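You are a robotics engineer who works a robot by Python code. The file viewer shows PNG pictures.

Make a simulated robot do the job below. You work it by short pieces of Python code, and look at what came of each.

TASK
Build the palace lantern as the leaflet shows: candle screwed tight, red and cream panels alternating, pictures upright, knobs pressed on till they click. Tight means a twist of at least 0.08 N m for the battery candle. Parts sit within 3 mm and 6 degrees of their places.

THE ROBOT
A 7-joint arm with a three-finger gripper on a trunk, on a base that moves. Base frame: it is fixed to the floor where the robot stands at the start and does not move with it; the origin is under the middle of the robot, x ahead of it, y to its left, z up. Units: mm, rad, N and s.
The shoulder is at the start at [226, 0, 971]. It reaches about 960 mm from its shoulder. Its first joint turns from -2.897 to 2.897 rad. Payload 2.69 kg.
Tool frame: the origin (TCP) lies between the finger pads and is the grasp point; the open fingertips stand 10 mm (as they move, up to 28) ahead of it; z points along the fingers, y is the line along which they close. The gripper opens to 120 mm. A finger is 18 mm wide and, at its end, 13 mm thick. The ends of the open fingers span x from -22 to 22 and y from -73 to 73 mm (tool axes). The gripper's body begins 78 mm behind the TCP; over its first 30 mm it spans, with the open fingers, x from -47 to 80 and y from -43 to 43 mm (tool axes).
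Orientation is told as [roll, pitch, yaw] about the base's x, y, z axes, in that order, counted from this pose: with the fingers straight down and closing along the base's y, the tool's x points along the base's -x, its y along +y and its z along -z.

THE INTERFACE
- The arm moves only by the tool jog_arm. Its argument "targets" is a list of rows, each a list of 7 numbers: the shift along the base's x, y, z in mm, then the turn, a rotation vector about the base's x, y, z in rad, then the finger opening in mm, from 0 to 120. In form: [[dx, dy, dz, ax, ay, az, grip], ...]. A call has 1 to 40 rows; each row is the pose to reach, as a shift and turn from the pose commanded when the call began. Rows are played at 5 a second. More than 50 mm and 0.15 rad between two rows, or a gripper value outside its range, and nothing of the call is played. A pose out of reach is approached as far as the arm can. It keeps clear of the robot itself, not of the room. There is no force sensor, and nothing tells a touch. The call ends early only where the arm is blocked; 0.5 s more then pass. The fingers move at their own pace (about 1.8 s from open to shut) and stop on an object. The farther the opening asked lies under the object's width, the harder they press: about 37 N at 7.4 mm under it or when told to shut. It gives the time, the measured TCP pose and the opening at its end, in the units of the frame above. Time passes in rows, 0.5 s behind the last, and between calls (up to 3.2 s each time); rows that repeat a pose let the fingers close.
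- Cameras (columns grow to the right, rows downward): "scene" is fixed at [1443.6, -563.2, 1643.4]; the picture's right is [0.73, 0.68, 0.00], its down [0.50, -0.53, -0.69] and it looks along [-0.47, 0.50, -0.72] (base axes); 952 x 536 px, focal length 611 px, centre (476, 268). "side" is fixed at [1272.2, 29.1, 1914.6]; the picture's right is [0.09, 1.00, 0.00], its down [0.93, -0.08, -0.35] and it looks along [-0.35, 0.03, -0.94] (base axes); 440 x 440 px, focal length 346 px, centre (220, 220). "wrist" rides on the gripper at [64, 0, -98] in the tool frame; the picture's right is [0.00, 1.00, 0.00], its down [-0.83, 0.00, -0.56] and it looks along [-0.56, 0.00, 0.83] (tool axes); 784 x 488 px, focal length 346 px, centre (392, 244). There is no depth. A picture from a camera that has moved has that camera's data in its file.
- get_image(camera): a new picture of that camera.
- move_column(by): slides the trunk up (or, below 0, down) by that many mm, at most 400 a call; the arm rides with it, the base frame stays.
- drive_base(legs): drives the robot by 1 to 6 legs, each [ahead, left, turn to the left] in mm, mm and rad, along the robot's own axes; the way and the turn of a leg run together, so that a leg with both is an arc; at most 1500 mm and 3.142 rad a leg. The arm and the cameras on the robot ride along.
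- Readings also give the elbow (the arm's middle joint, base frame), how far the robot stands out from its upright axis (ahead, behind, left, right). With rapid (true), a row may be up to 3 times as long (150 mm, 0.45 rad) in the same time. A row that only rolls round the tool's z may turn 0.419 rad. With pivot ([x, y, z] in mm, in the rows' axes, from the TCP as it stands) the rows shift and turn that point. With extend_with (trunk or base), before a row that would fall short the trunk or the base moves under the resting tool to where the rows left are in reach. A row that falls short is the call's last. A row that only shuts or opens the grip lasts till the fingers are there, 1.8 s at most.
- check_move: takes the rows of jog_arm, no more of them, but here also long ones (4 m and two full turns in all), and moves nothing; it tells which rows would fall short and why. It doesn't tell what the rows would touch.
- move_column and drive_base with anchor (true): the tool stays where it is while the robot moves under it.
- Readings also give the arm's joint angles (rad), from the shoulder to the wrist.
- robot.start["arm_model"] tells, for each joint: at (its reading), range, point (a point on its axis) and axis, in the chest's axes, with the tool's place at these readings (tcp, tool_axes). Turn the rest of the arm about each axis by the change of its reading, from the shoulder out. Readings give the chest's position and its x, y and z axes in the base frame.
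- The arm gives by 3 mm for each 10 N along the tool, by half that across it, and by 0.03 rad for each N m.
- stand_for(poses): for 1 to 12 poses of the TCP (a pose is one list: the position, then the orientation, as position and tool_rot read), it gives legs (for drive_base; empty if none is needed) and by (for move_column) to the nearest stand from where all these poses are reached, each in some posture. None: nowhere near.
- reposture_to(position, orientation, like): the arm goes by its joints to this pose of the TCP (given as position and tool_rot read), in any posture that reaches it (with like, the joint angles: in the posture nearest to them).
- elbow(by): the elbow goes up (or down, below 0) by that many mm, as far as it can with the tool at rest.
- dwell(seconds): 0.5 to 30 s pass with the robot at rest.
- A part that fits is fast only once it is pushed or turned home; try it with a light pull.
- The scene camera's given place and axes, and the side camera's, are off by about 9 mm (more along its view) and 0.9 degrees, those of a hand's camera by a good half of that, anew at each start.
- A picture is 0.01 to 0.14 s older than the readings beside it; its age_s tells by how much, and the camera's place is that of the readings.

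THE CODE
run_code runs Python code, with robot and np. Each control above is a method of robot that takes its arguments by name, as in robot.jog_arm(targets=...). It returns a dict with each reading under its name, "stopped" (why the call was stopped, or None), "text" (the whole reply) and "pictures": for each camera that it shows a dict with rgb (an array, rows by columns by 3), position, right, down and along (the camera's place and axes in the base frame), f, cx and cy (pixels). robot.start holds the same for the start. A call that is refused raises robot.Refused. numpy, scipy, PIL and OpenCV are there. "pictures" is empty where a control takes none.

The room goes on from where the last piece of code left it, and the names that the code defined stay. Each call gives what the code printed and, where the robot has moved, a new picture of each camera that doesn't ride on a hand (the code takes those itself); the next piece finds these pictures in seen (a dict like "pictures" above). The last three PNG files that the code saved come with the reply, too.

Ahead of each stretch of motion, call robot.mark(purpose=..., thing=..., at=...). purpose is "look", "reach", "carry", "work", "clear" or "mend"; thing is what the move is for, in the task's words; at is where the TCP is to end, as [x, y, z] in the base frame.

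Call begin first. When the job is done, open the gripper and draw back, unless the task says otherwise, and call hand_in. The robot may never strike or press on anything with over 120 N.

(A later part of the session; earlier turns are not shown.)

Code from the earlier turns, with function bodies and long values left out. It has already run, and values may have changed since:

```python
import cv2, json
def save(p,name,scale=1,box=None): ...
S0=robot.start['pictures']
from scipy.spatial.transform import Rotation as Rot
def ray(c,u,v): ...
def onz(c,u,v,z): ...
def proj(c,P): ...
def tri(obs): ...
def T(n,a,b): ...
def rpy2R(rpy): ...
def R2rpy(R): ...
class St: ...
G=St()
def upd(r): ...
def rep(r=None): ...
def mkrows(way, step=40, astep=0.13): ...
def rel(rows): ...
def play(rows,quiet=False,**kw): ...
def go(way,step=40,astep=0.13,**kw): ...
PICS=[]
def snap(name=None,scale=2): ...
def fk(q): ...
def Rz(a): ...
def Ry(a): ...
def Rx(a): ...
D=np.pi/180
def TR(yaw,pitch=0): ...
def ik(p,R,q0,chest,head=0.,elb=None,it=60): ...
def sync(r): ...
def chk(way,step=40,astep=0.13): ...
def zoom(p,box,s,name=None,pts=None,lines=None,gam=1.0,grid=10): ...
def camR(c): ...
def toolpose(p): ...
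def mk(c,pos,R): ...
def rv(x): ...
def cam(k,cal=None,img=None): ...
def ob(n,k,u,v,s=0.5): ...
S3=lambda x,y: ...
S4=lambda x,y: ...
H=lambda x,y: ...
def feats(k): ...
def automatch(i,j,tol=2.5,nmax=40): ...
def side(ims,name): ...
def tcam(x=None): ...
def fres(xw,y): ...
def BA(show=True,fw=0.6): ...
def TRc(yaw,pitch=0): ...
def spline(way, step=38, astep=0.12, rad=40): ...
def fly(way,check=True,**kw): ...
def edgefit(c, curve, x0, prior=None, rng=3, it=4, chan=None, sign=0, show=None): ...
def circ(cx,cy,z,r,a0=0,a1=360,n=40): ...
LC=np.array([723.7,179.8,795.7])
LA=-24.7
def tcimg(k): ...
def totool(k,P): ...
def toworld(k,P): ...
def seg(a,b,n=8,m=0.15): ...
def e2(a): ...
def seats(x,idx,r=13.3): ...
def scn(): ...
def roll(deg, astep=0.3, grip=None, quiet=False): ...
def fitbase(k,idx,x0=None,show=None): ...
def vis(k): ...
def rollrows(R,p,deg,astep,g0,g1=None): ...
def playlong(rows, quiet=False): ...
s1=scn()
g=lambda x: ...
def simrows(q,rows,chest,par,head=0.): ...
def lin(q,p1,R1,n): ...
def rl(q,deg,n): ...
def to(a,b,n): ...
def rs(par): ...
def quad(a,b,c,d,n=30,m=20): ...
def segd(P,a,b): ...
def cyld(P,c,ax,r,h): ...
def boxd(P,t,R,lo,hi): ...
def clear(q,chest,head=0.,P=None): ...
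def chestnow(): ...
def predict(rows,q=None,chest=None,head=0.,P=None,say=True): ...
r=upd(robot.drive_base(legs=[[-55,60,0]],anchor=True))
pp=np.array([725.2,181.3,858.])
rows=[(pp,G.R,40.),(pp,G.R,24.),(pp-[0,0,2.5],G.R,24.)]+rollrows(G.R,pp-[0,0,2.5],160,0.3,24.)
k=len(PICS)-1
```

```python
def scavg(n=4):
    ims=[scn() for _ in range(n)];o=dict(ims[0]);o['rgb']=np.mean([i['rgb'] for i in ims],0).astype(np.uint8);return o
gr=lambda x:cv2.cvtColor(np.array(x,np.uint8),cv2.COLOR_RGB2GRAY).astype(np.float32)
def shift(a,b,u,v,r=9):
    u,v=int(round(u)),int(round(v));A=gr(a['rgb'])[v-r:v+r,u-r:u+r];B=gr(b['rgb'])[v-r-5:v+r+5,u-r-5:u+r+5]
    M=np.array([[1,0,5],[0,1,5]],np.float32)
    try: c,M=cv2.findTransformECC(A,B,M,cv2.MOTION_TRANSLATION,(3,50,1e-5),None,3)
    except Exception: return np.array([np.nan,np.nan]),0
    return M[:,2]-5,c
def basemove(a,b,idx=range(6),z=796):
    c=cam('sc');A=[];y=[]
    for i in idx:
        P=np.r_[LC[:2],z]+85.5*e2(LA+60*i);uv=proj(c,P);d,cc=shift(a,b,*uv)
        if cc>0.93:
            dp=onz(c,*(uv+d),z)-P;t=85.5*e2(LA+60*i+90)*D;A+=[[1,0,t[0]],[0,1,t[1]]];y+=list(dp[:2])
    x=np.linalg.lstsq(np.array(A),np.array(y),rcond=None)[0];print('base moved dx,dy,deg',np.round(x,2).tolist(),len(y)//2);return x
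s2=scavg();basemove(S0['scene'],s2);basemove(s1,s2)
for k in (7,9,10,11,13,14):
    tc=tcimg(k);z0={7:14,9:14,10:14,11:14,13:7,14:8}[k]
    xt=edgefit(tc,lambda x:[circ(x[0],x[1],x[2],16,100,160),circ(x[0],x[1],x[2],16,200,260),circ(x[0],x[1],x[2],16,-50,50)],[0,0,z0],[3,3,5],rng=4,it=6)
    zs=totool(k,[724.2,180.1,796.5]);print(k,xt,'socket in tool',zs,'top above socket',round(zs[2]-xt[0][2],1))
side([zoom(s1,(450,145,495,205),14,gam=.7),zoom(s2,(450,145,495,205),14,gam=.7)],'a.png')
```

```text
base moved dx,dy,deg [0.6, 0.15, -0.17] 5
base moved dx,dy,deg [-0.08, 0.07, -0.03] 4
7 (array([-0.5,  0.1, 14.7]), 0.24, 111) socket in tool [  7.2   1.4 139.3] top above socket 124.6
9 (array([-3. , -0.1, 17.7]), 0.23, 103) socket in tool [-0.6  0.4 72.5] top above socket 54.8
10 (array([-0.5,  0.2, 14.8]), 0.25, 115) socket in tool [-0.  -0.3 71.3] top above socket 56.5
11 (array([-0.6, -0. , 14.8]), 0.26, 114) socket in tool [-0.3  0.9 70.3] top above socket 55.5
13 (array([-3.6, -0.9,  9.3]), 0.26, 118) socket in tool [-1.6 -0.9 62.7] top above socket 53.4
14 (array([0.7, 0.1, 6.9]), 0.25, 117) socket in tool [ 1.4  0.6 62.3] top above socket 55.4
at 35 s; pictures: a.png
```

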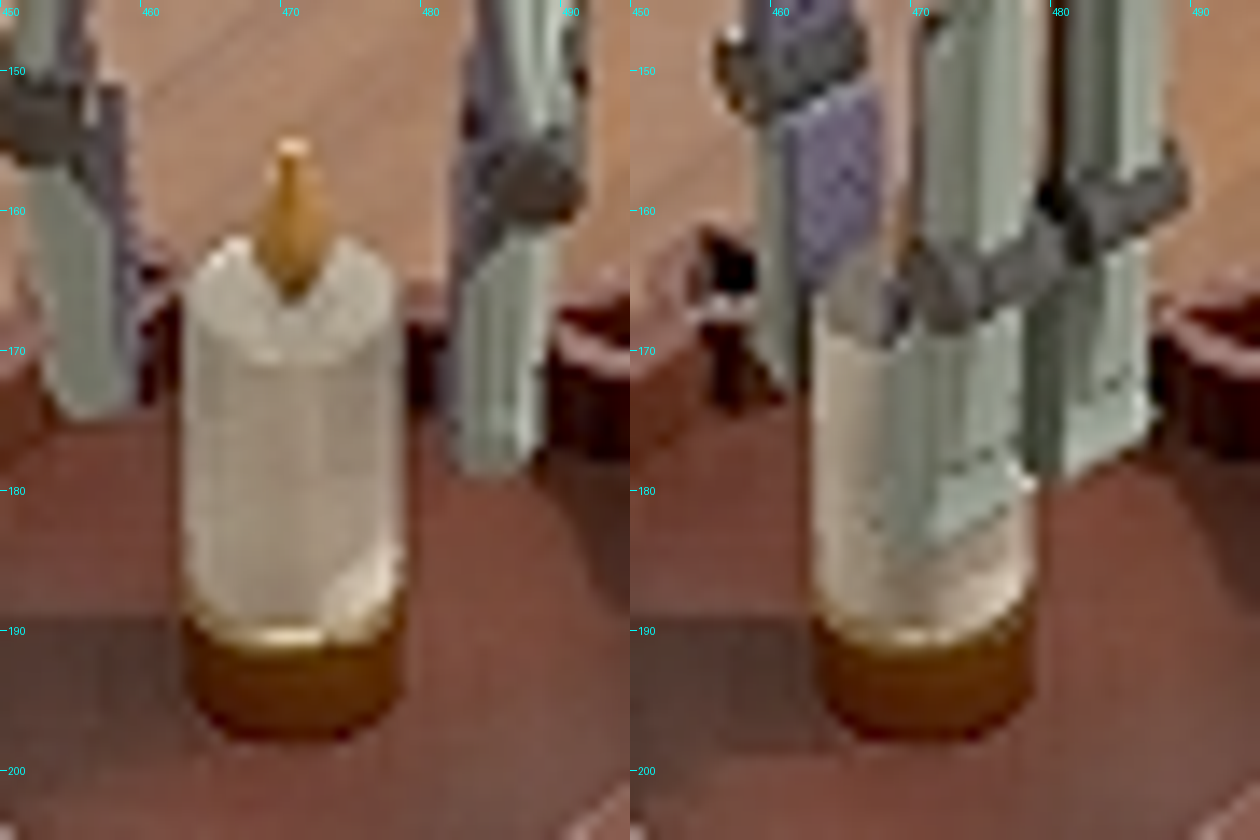

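```python
pp=np.array([725.2,181.3,855.5])
rows=rollrows(G.R,pp,160,0.3,24.)
predict(rows);playlong(rows)
p=snap();k=len(PICS)-1;print(cam(k)['tp'],vis(k))
x=fitbase(k,vis(k),show='a.png')
s3=scavg();basemove(s1,s3)
side([zoom(s1,(450,145,495,205),14,gam=.7),zoom(s3,(450,145,495,205),14,gam=.7)],'b.png')
```

```text
clear {'upper': 145, 'elbow': 114, 'fore': 72, 'wrist': 98, 'hand': 55} limit margins [2.02, 0.25, 1.04, 0.24, 1.58, 0.63, 0.23] end q [0.84, 1.91, -1.52, 2.32, -1.28, 1.38, 2.77] elbow [ 653. -168. 1151.]
t 37.3 pos [724.0, 180.5, 857.8] rot [-0.001, -0.001, 1.829] w 31.2 meas-cmd [-1.2 -0.8  2.3] [0.001 -0.001 -0.004] q [0.843, 1.915, -1.518, 2.325, -1.281, 1.375, 2.775] elb [652.6, -170.2, 1153.0] stop None
pic 15
[723.8 180.8 857.3] [0, 1, 4]
base [723.71, 180.57, -24.86] 0.5 66
base moved dx,dy,deg [-0.14, 0.1, -0.04] 4
at 37 s; pictures: scene, side, a.png, b.png
```

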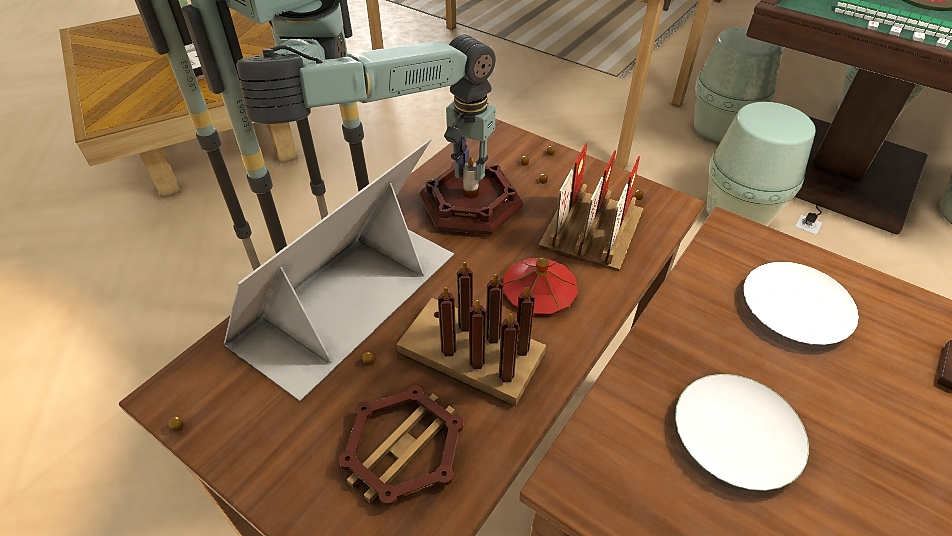

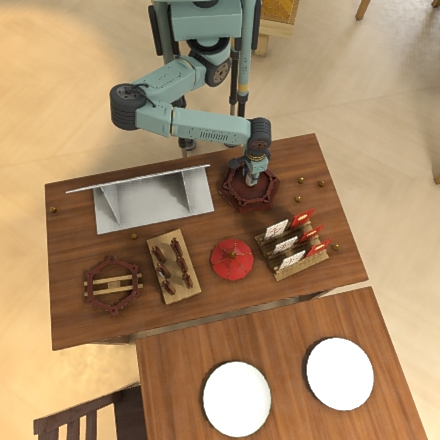

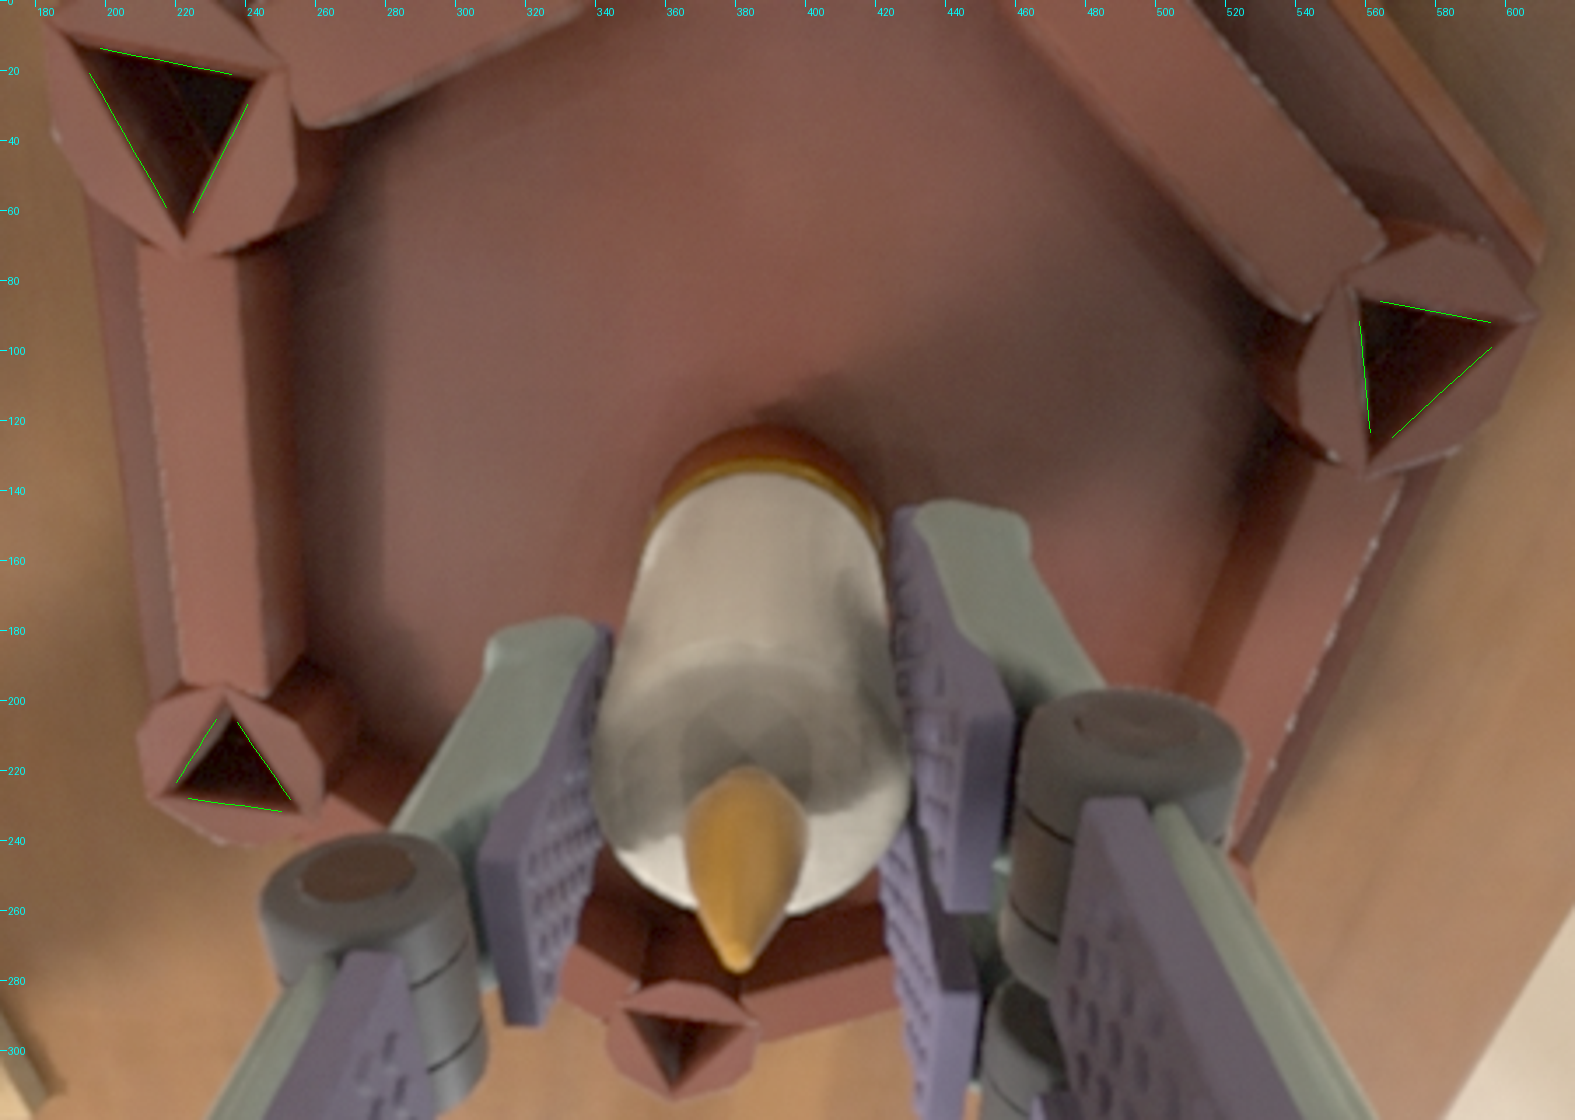

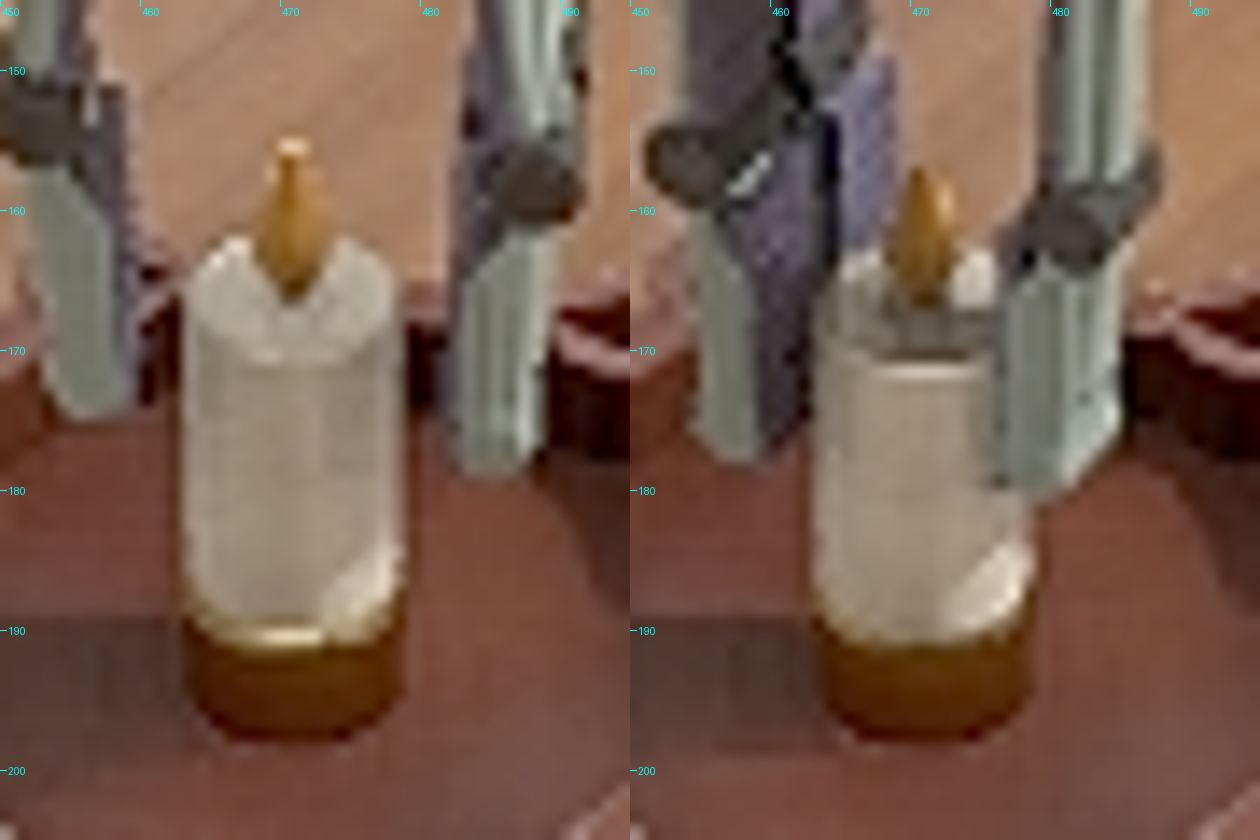

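```python
pp=np.array([725.2,181.3,856.5])
rows=[(pp,G.R,46.)]+rollrows(G.R,pp,-320,0.41,46.,42.)
Q,m,mg=predict(rows)
if min(m.values())>20:
    playlong(rows)
    p=snap();k=len(PICS)-1;print(cam(k)['tp'],totool(k,[724.3,180.2,840]))
```

```text
clear {'upper': 61, 'elbow': 28, 'fore': 28, 'wrist': 99, 'hand': 56} limit margins [2.02, 0.26, 1.05, 0.24, 1.42, 0.29, 0.23] end q [0.8, 1.57, -1.37, 2.32, -1.44, 1.72, -2.74] elbow [ 677. -173. 1035.]
t 40.8 pos [724.1, 180.4, 857.6] rot [0.003, 0.001, 1.141] w 42.2 meas-cmd [-1.1 -0.9  1.1] [0.000 0.003 0.007] q [0.803, 1.588, -1.386, 2.323, -1.428, 1.693, -2.751] elb [676.8, -176.1, 1043.3] stop None
pic 16
[724.4 180.6 858.1] [ 0.4 -0.1 18.1]
at 41 s; pictures: scene, side
```

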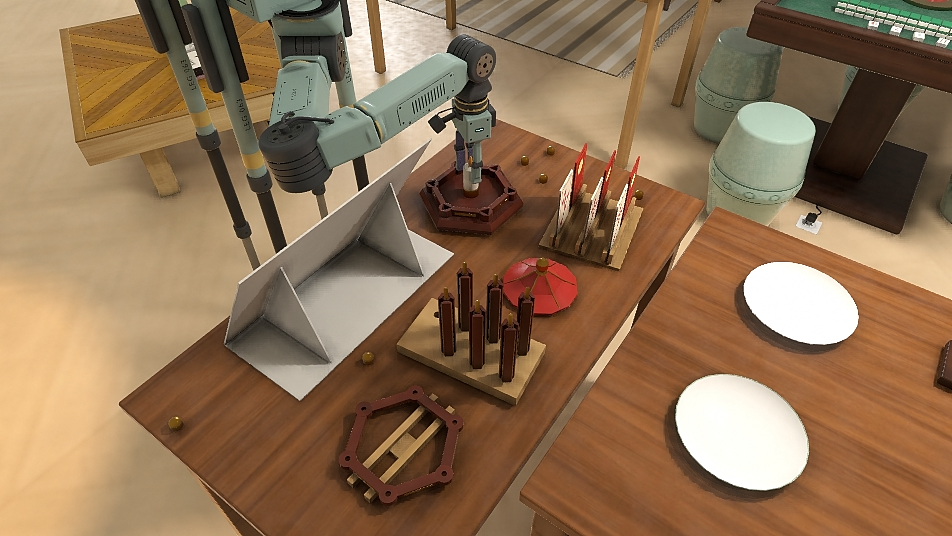

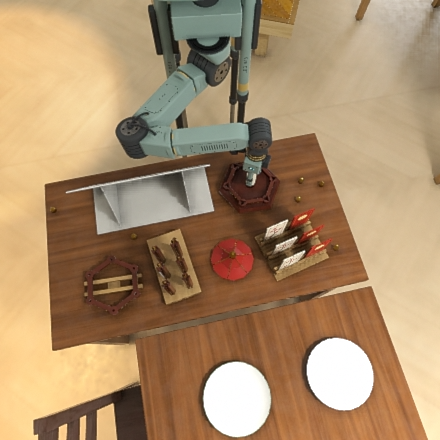

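```python
def basediff(a,b):
    A=gr(a['rgb'])[200:236,420:525];B=gr(b['rgb'])[200:236,420:525];A=(A-A.mean())/A.std();B=(B-B.mean())/B.std();return float((A*B).mean())
ref=scavg();pp=np.array([725.2,181.3,855.5]);tot=0
for i in range(10):
    rows=([(G.p.copy(),G.R,25.)] if i==0 else [])+rollrows(G.R,pp,30,0.27,25.)
    playlong(rows,quiet=True);tot+=30
    lag=Rot.from_matrix(G.mR@G.R.T).as_rotvec()[2];s=scn();cc=basediff(ref,s)
    print(tot,G.mp,'lag %.4f'%lag,'cc %.3f'%cc,G.w)
    if cc<0.9 or G.last['stopped']: break
s4=scavg();p=snap();k=len(PICS)-1
side([zoom(ref,(410,140,540,250),6,gam=.7),zoom(s4,(410,140,540,250),6,gam=.7)],'b.png');save(p,'w.png',2)
```

```text
30 [723.7 180.6 857.6] lag -0.0059 cc 0.995 30.9
60 [723.8 180.1 857.4] lag -0.0073 cc 0.992 30.9
90 [723.8 179.4 857.1] lag -0.0077 cc 0.988 30.9
120 [723.5 179.2 856.9] lag -0.0051 cc 0.993 30.9
150 [724.  179.7 857.6] lag -0.0035 cc 0.992 30.9
180 [723.5 180.  857.5] lag -0.0029 cc 0.992 30.9
210 [723.4 179.9 857.5] lag -0.0053 cc 0.992 30.9
240 [723.4 180.4 857.3] lag -0.0027 cc 0.991 30.9
270 [723.7 179.3 856.4] lag -0.0023 cc 0.989 30.9
300 [723.9 179.6 856.2] lag -0.0037 cc 0.985 30.9
pic 17
at 49 s; pictures: scene, side, b.png, w.png
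```

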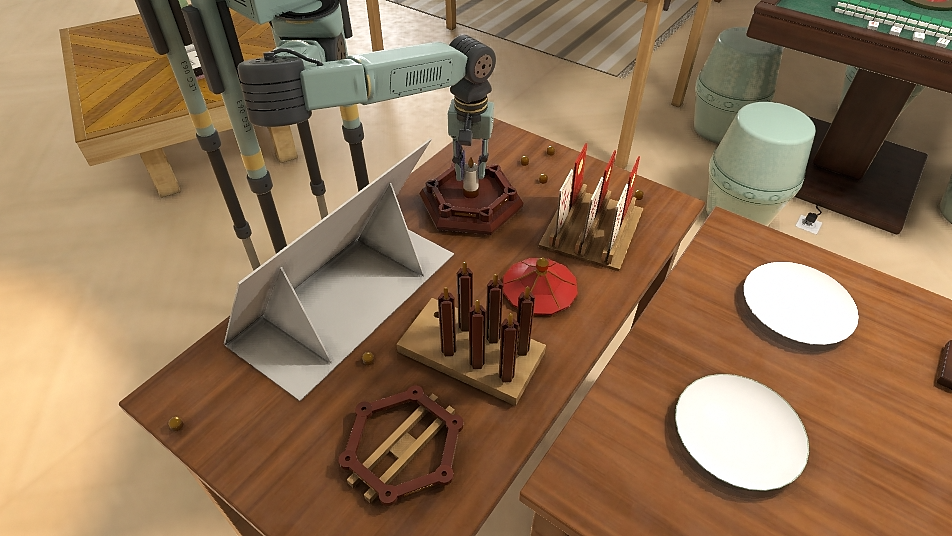

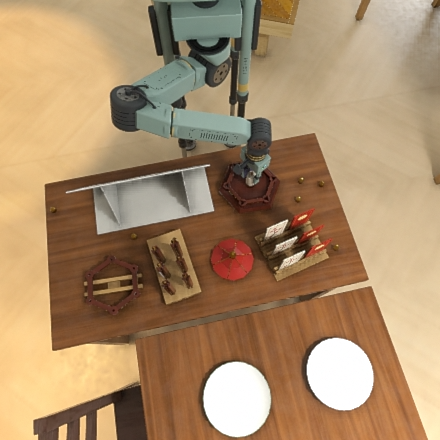

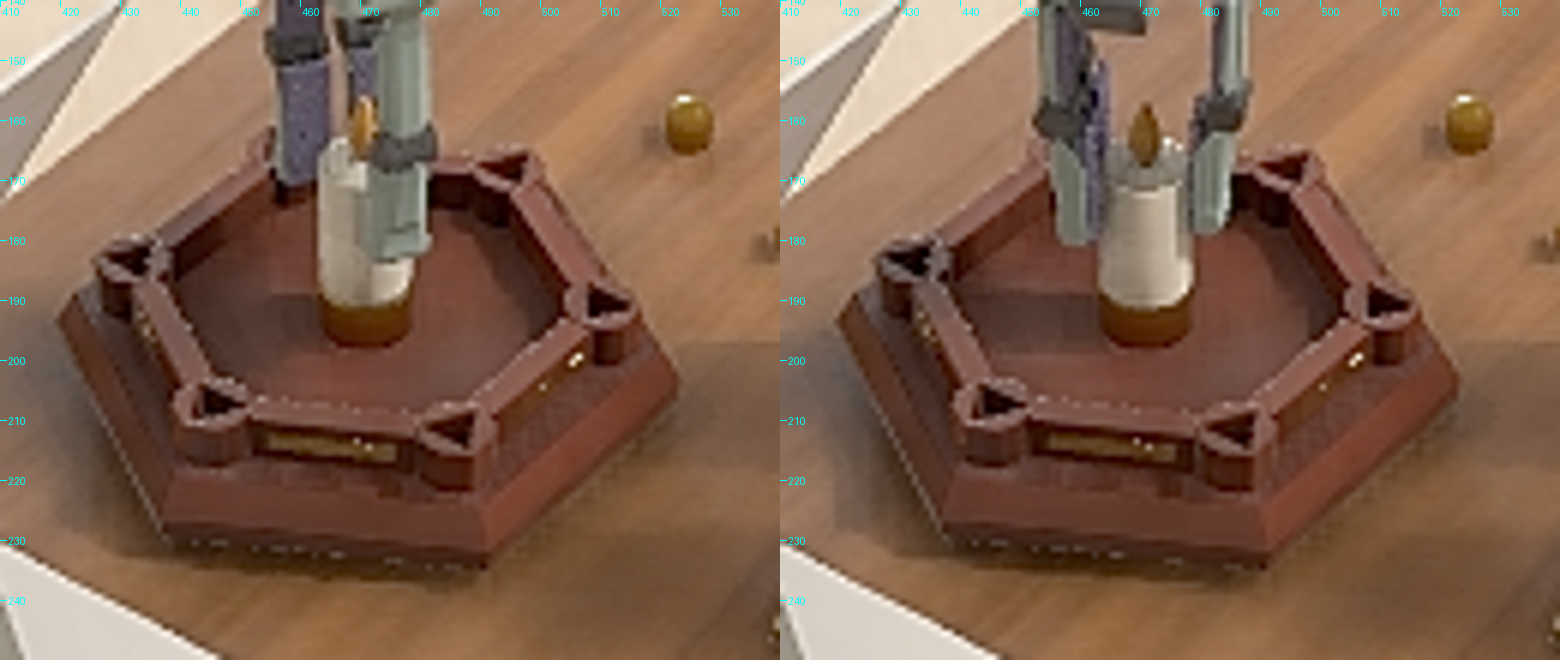

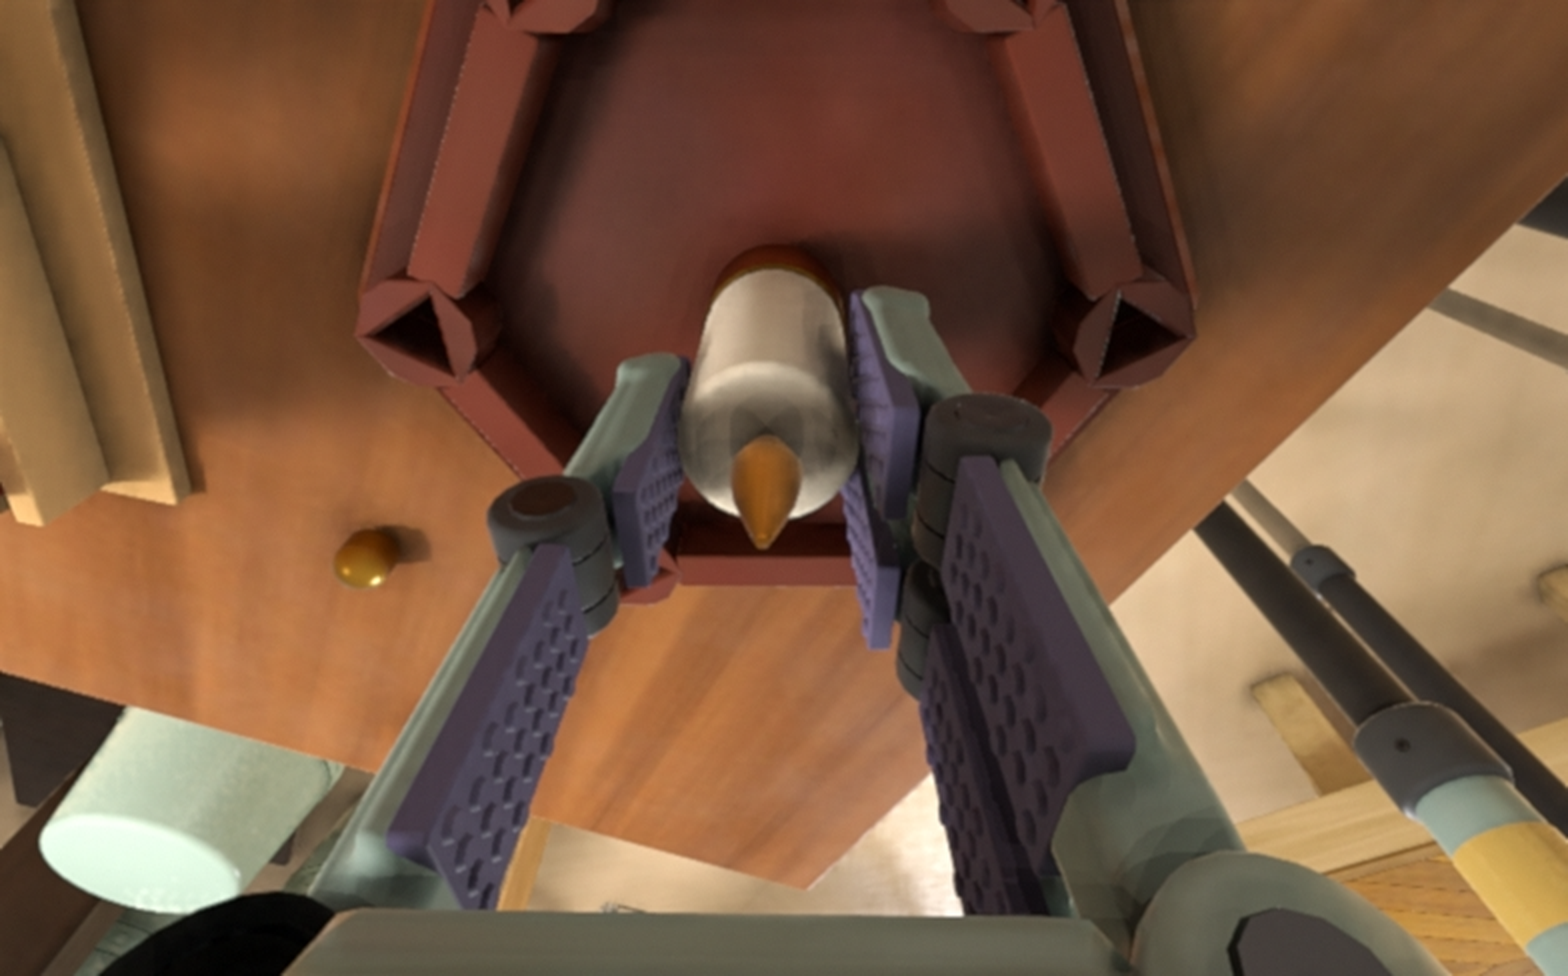

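```python
ims=[]
for k in (9,11,15,16,17):
    a=PICS[k]['rgb'][112:145,382:392].astype(float).mean(1)
    ims.append(zoom(PICS[k],(365,112,410,150),7,gam=.6))
    from scipy.ndimage import gaussian_filter1d
    b=np.diff(a[:,2]);j=b.argmax();cb=112+1+(b[j-2:j+3]*np.arange(j-2,j+3)).sum()/b[j-2:j+3].sum()
    c=cam(k);P=onz(c,387,cb,0);o,d=ray(c,387,cb)
    fw=-c['tR'][:,0];x=fitbase(k,vis(k));ctr=np.r_[x[:2],0]
    t=((ctr-16*fw-o)@np.r_[fw[:2],0])/(d@np.r_[fw[:2],0]);print(k,'edge row %.2f'%cb,'bottom z',(o+t*d)[2].round(1),'tcp z',c['tp'][2].round(1))
side(ims,'a.png')
side([zoom(s1,(450,145,495,205),10,gam=.7),zoom(s3,(450,145,495,205),10,gam=.7),zoom(s4,(450,145,495,205),10,gam=.7)],'b.png')
```

```text
base [724.84, 180.54, -24.87] 0.38 51
9 edge row 132.71 bottom z 800.2 tcp z 869.0
base [724.38, 181.14, -25.26] 0.25 51
11 edge row 132.87 bottom z 798.7 tcp z 866.8
base [723.71, 180.57, -24.86] 0.5 66
15 edge row 135.49 bottom z 797.9 tcp z 857.3
base [724.7, 180.33, -24.89] 0.23 51
16 edge row 134.63 bottom z 796.6 tcp z 858.1
base [723.72, 179.92, -24.95] 0.25 51
17 edge row 134.61 bottom z 795.1 tcp z 856.5
at 49 s; pictures: a.png, b.png
```

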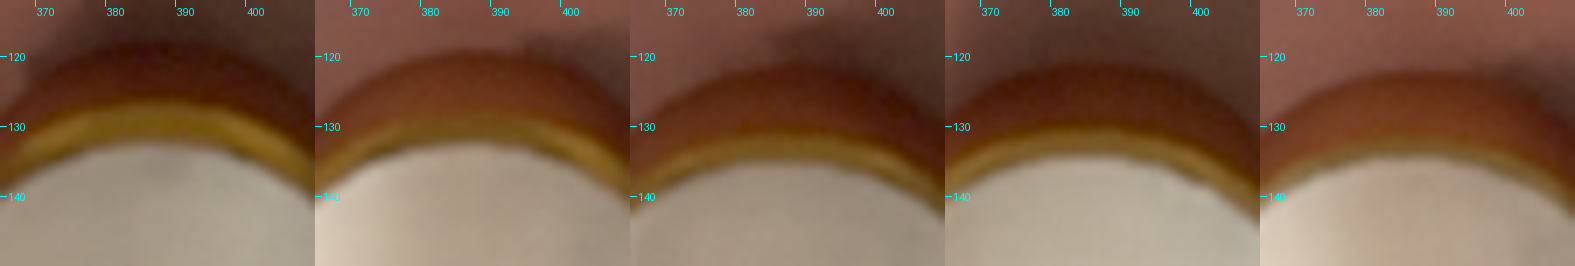

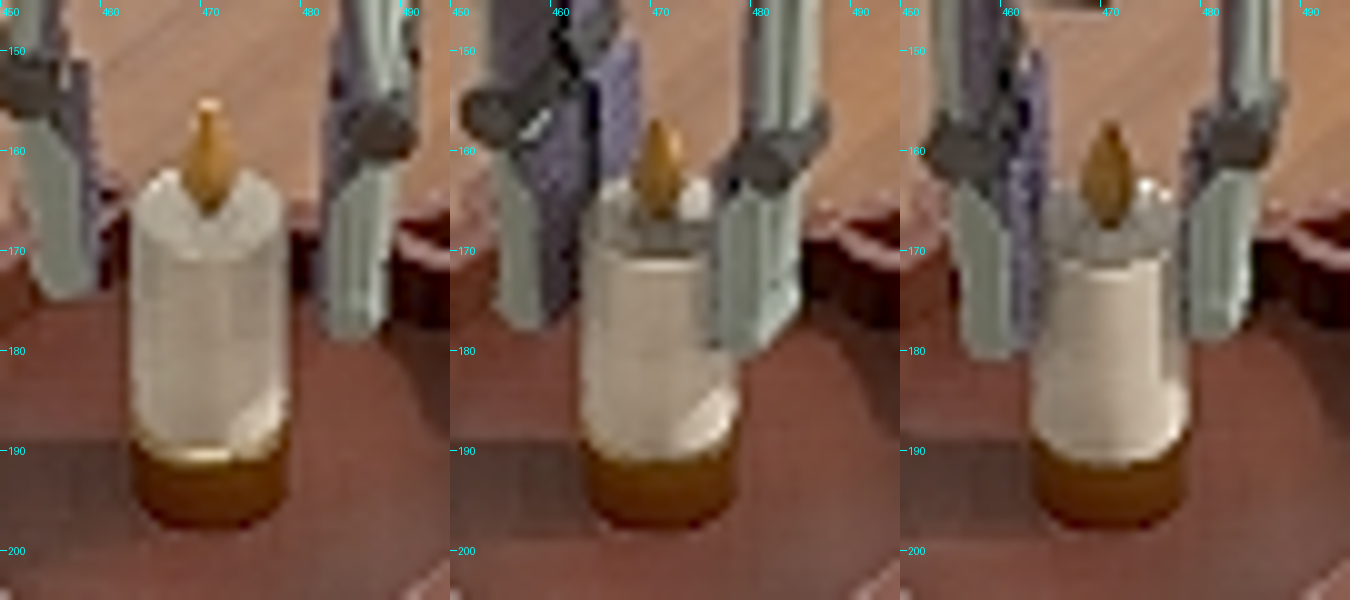

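```python
pp=np.array([725.2,181.3,855.5])
rows=[(pp,G.R,46.)]+rollrows(G.R,pp,-300,0.41,46.,42.)
Q,m,mg=predict(rows)
if min(m.values())>20:
    playlong(rows)
    ref=scavg();pp=np.array([725.2,181.3,854.5]);tot=0
    for i in range(10):
        rows=([(G.p.copy(),G.R,25.)] if i==0 else [])+rollrows(G.R,pp,31,0.28,25.)
        playlong(rows,quiet=True);tot+=31
        lag=Rot.from_matrix(G.mR@G.R.T).as_rotvec()[2];s=scn();cc=basediff(ref,s)
        print(tot,G.mp,'lag %.4f'%lag,'cc %.3f'%cc,G.w)
        if cc<0.93 or lag>0.008 or G.last['stopped']: break
    s5=scavg();p=snap();k=len(PICS)-1
    side([zoom(ref,(410,140,540,250),6,gam=.7),zoom(s5,(410,140,540,250),6,gam=.7)],'b.png');save(p,'w.png',2)
```

```text
clear {'upper': 63, 'elbow': 31, 'fore': 29, 'wrist': 99, 'hand': 58} limit margins [2.02, 0.27, 1.05, 0.24, 1.43, 0.3, 0.26] end q [0.8, 1.58, -1.38, 2.32, -1.43, 1.7, -2.74] elbow [ 677. -173. 1039.]
t 52.9 pos [724.0, 179.6, 856.1] rot [0.001, 0.001, 1.133] w 42.6 meas-cmd [-1.2 -1.7  0.6] [-0.000 0.001 -0.001] q [0.796, 1.552, -1.37, 2.325, -1.445, 1.73, -2.737] elb [680.9, -174.2, 1030.1] stop None
31 [724.2 180.1 857.6] lag -0.0044 cc 0.984 31.3
62 [724.3 179.7 857.5] lag -0.0014 cc 0.982 30.9
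93 [723.1 179.5 855.3] lag -0.0073 cc 0.982 31.7
124 [722.7 179.3 855.1] lag -0.0033 cc 0.984 31.5
155 [723.8 179.6 855.7] lag 0.0068 cc 0.984 31.5
186 [724.1 180.1 855.8] lag 0.0128 cc 0.960 31.5
pic 18
at 58 s; pictures: scene, side, b.png, w.png
```

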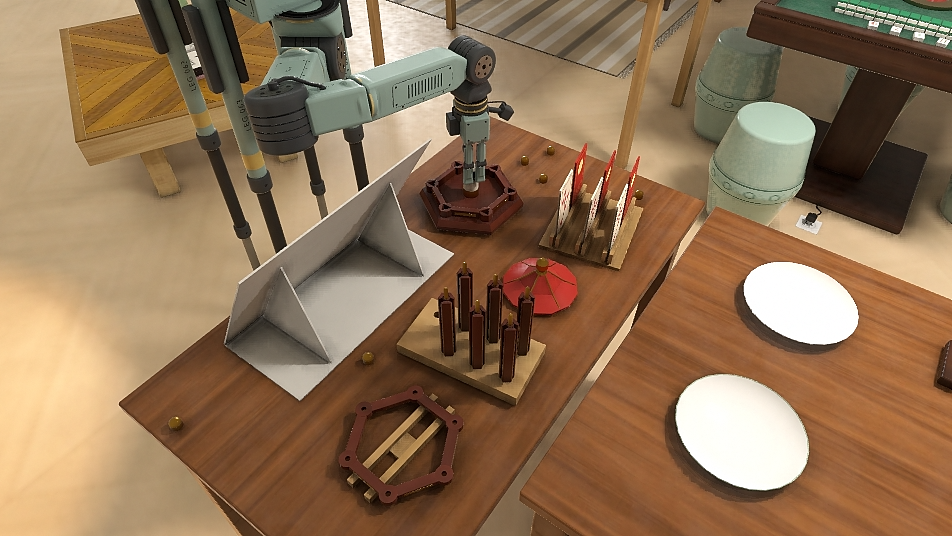

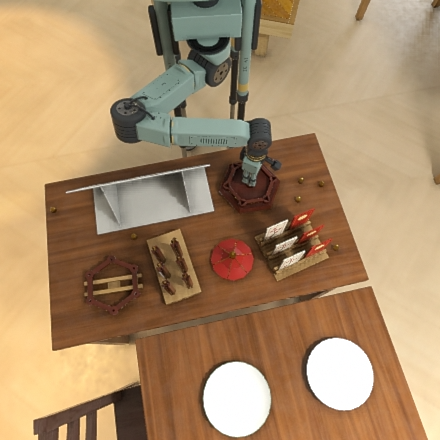

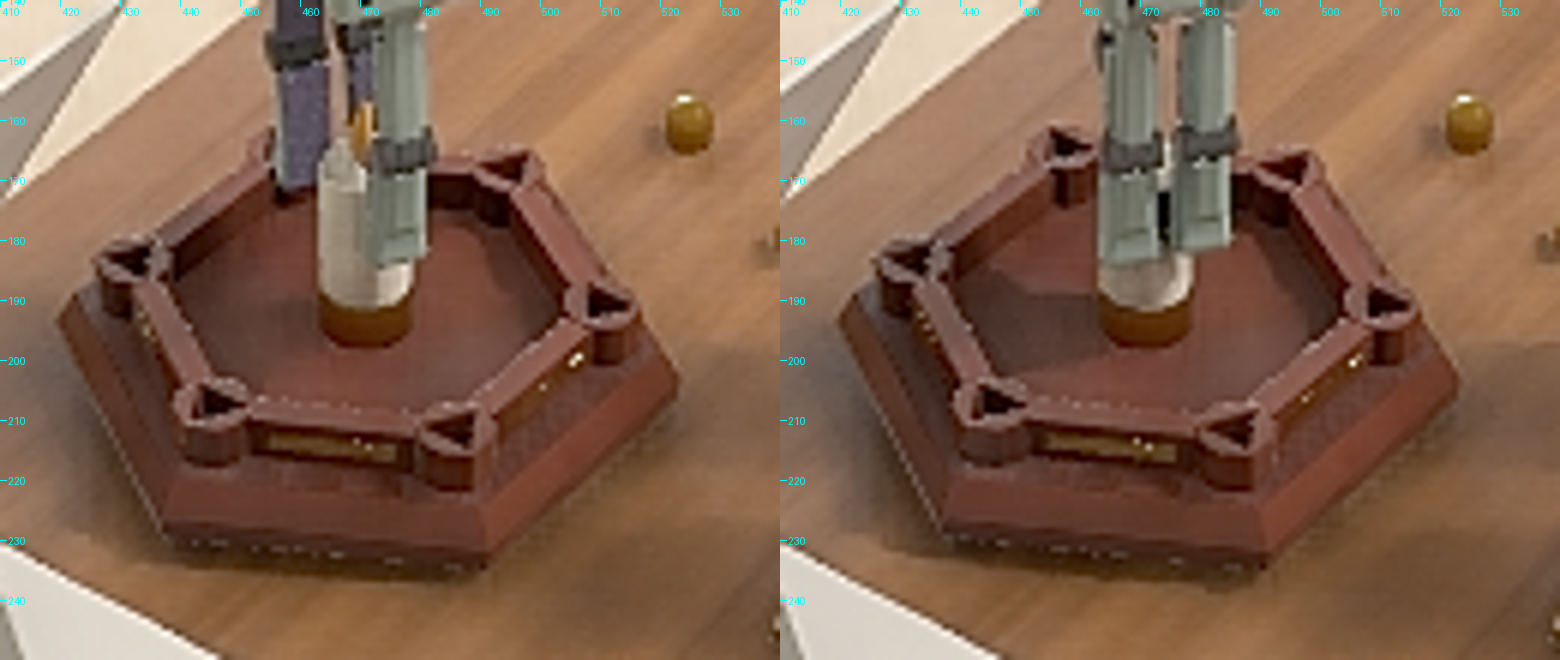

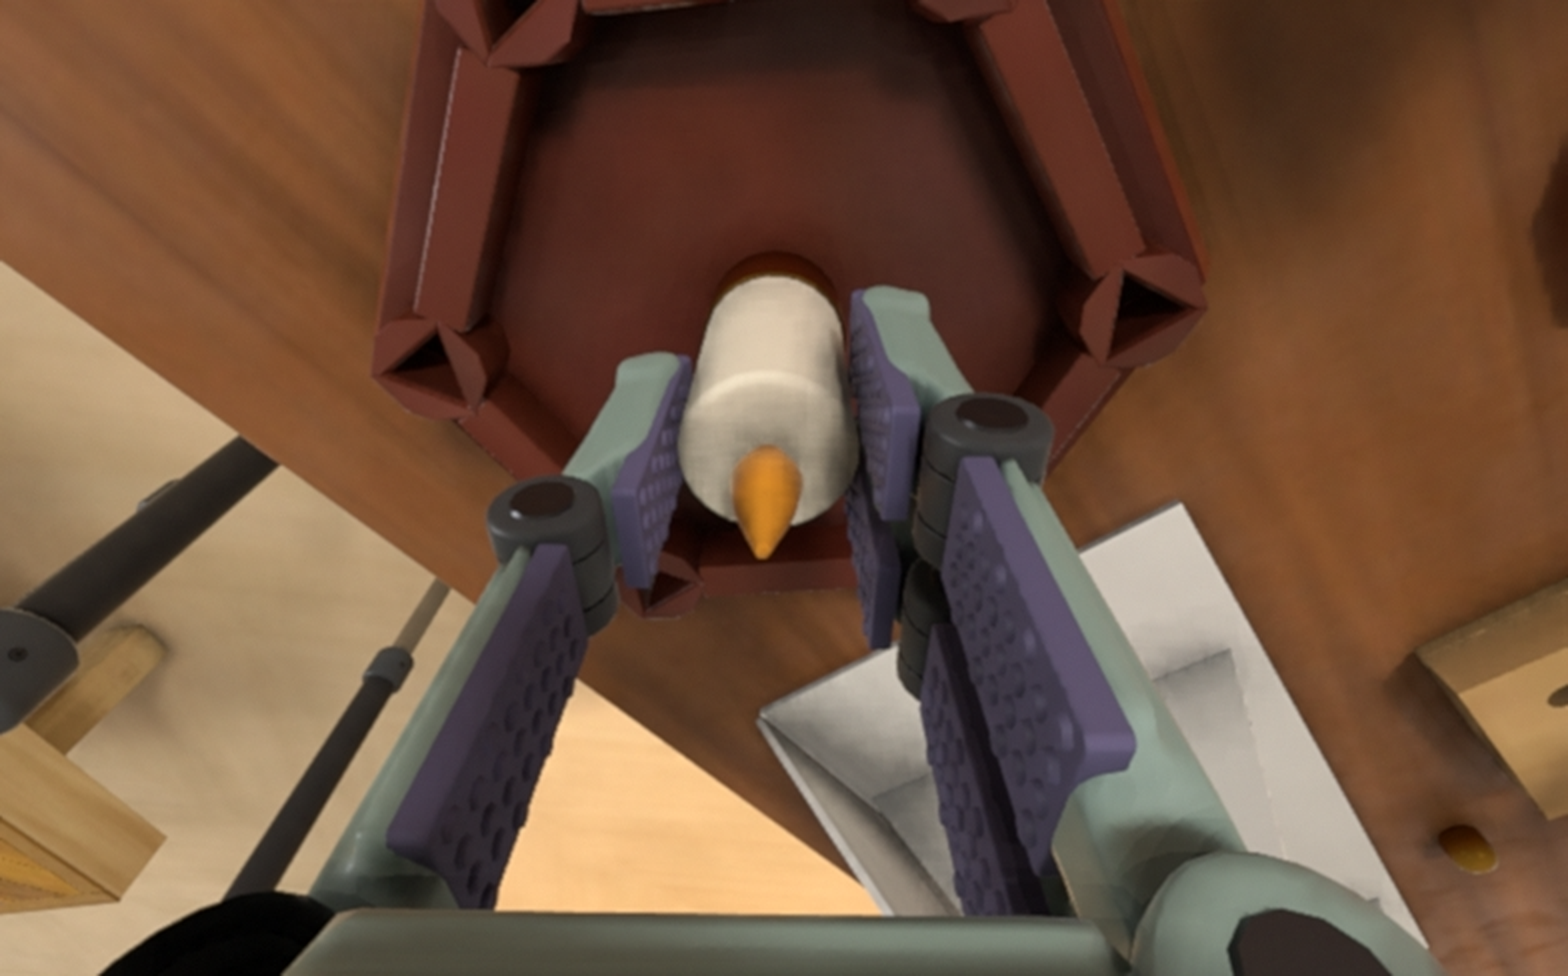

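```python
basemove(ref,s5);basemove(S0['scene'],s5)
x=fitbase(18,vis(18))
print([automatch(*ij) for ij in [(7,8),(8,9),(9,13),(11,17),(10,14),(10,12),(13,15),(15,17),(8,11),(14,18),(12,14)]])
for k in (8,9,10,11,13,14,15,16,17):
    for i in vis(k):
        c=cam(k);P=np.array([724.2,180.1,796.5])+85.5*e2(-25+60*i)
        cv=lambda x:seats([x[0],x[1],796.5,-25,85.5],[i],x[2])
        xx,e,n=edgefit(c,cv,[724.2,180.1,11.5],prior=[3,3,1],rng=3,it=5,chan=np.array([1.,.3,.3]))
        if n>20 and e<0.45: ob('seat%d'%i,k,*proj(c,np.r_[xx[:2],796.5]+85.5*e2(-25+60*i)),0.7)
BA(['seat','pin','sock'])
```

```text
base moved dx,dy,deg [0.08, 0.12, -0.17] 5
base moved dx,dy,deg [0.1, 0.12, -0.01] 5
base [723.5, 179.24, -25.16] 0.3 43
[40, 40, 40, 40, 31, 11, 28, 16, 4, 20, 5]
rms 0.63 w [-1.9  4.2  1.7  0.4 -9.6 -6.8] +- [0.4 0.1 1.  0.9 0.8 0.7] sc [-5.1  2.3 -9.5 -5.3 -2.5 -2.9] sd [ 0.  -0.3  0.1 -0.7 -4.7 -5.2]
pinD [ 981.7 -144.4  934.7] [0.2, 0.5, 0.0]
pinA [965.5 -87.  934.7] [0.7, 0.6, 0.2, 0.6]
pinE [1033.9 -129.8  934.4] [0.3, 0.6, 0.1]
pinB [1018.7  -72.4  934.5] [0.2, 0.4, 0.1]
pinF [1086.7 -114.9  934.1] [0.2, 0.4, 0.1]
pinC [1070.9  -57.6  933.8] [0.2, 0.5, 0.3]
sock [723.6 178.8 797. ] [0.1, 0.5, 0.2, 0.0, 0.1]
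seat0 [801.3 144.4 798. ] [0.3, 0.2, 0.9, 0.3, 0.3, 0.1]
seat3 [647.1 216.5 796.9] [0.3, 0.5, 0.3, 0.4, 0.7, 0.5]
seat1 [793.8 229.  797.4] [1.0, 0.1, 1.5, 0.6, 0.4]
seat4 [655.  131.5 798.4] [0.7, 0.4, 0.6, 0.1]
at 58 s; pictures: none, as the robot has not moved
```

```python
LC=np.array([724.3,180.3,797.5]);LA=-25.05;LR=85.
def fly(way,check=True,minclear=12,pre=None,post=None,P=None,dry=False,**kw):
    rows=(pre or [])
    if way:
        sv=(G.p,G.R,G.grip)
        if rows: G.p,G.R,G.grip=rows[-1]
        rows=rows+spline(way,**kw);G.p,G.R,G.grip=sv
    rows=rows+(post or [])
    Q,m,mg=predict(rows,P=P)
    if min(m.values())<minclear: print('NOT PLAYED: clearance');return None
    if check:
        t=robot.check_move(targets=rel(rows[:40]))['text']
        if 'every row is in reach' not in t: print('NOT PLAYED:',t);return None
    if dry: return None
    r=play(rows)
    if r['stopped'] or 'out of reach' in r['text']:
        print(r['text']);G.p=G.mp.copy();G.R=G.mR.copy();return None
    return r
robot.mark(purpose='clear',thing='battery candle',at=[800,170,1000])
p0=G.p.copy()
r=fly([(p0+[0,0,70],None,46,25),([800,170,1000],TR(-80),46)],pre=[(p0,G.R,46.)])
if r:
    robot.mark(purpose='reach',thing='post',at=[830,120,1000])
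    e=G.mp-G.p;sync(robot.drive_base(legs=[[30,-50,0]]))
    p=snap('w.png')
    side([zoom(scavg(),(410,140,540,250),8,gam=.7)],'b.png')
```

```text
clear {'upper': 110, 'elbow': 77, 'fore': 56, 'wrist': 98, 'hand': 80} limit margins [2.02, 0.27, 1.09, 0.24, 1.51, 0.25, 2.52] end q [0.78, 1.89, -1.22, 1.95, -1.14, 1.76, -0.48] elbow [ 664. -155. 1154.]
t 61.2 pos [798.8, 169.9, 999.9] rot [-0.007, 0.001, -1.401] w 46.4 meas-cmd [-1.2 -0.1 -0.1] [-0.000 0.007 -0.005] q [0.773, 1.866, -1.206, 1.946, -1.148, 1.785, -0.468] elb [665.3, -153.7, 1146.5] stop None
clock: 62.5
position: [829.0, 120.1, 1000.6]
tool_rot: [-0.005, -0.001, -1.401]
width: 46.4
joint angles: [0.775, 1.866, -1.206, 1.948, -1.148, 1.784, -0.464]
elbow: [696.6, -203.6, 1149.0]
trunk travel left (down, up): [-607.0, 6.0]
robot x, y, heading: [204.2, 12.9, -0.001]
stands out: [671.0, 306.0, 306.0, 306.0]
chest position: [329.4, 9.9, 1030.0]
chest axes: [[1.0, -0.0001, -0.0001], [0.0001, 1.0, 0.0002], [0.0001, -0.0002, 1.0]]
pic 19
at 63 s; pictures: scene, side, w.png, b.png
```

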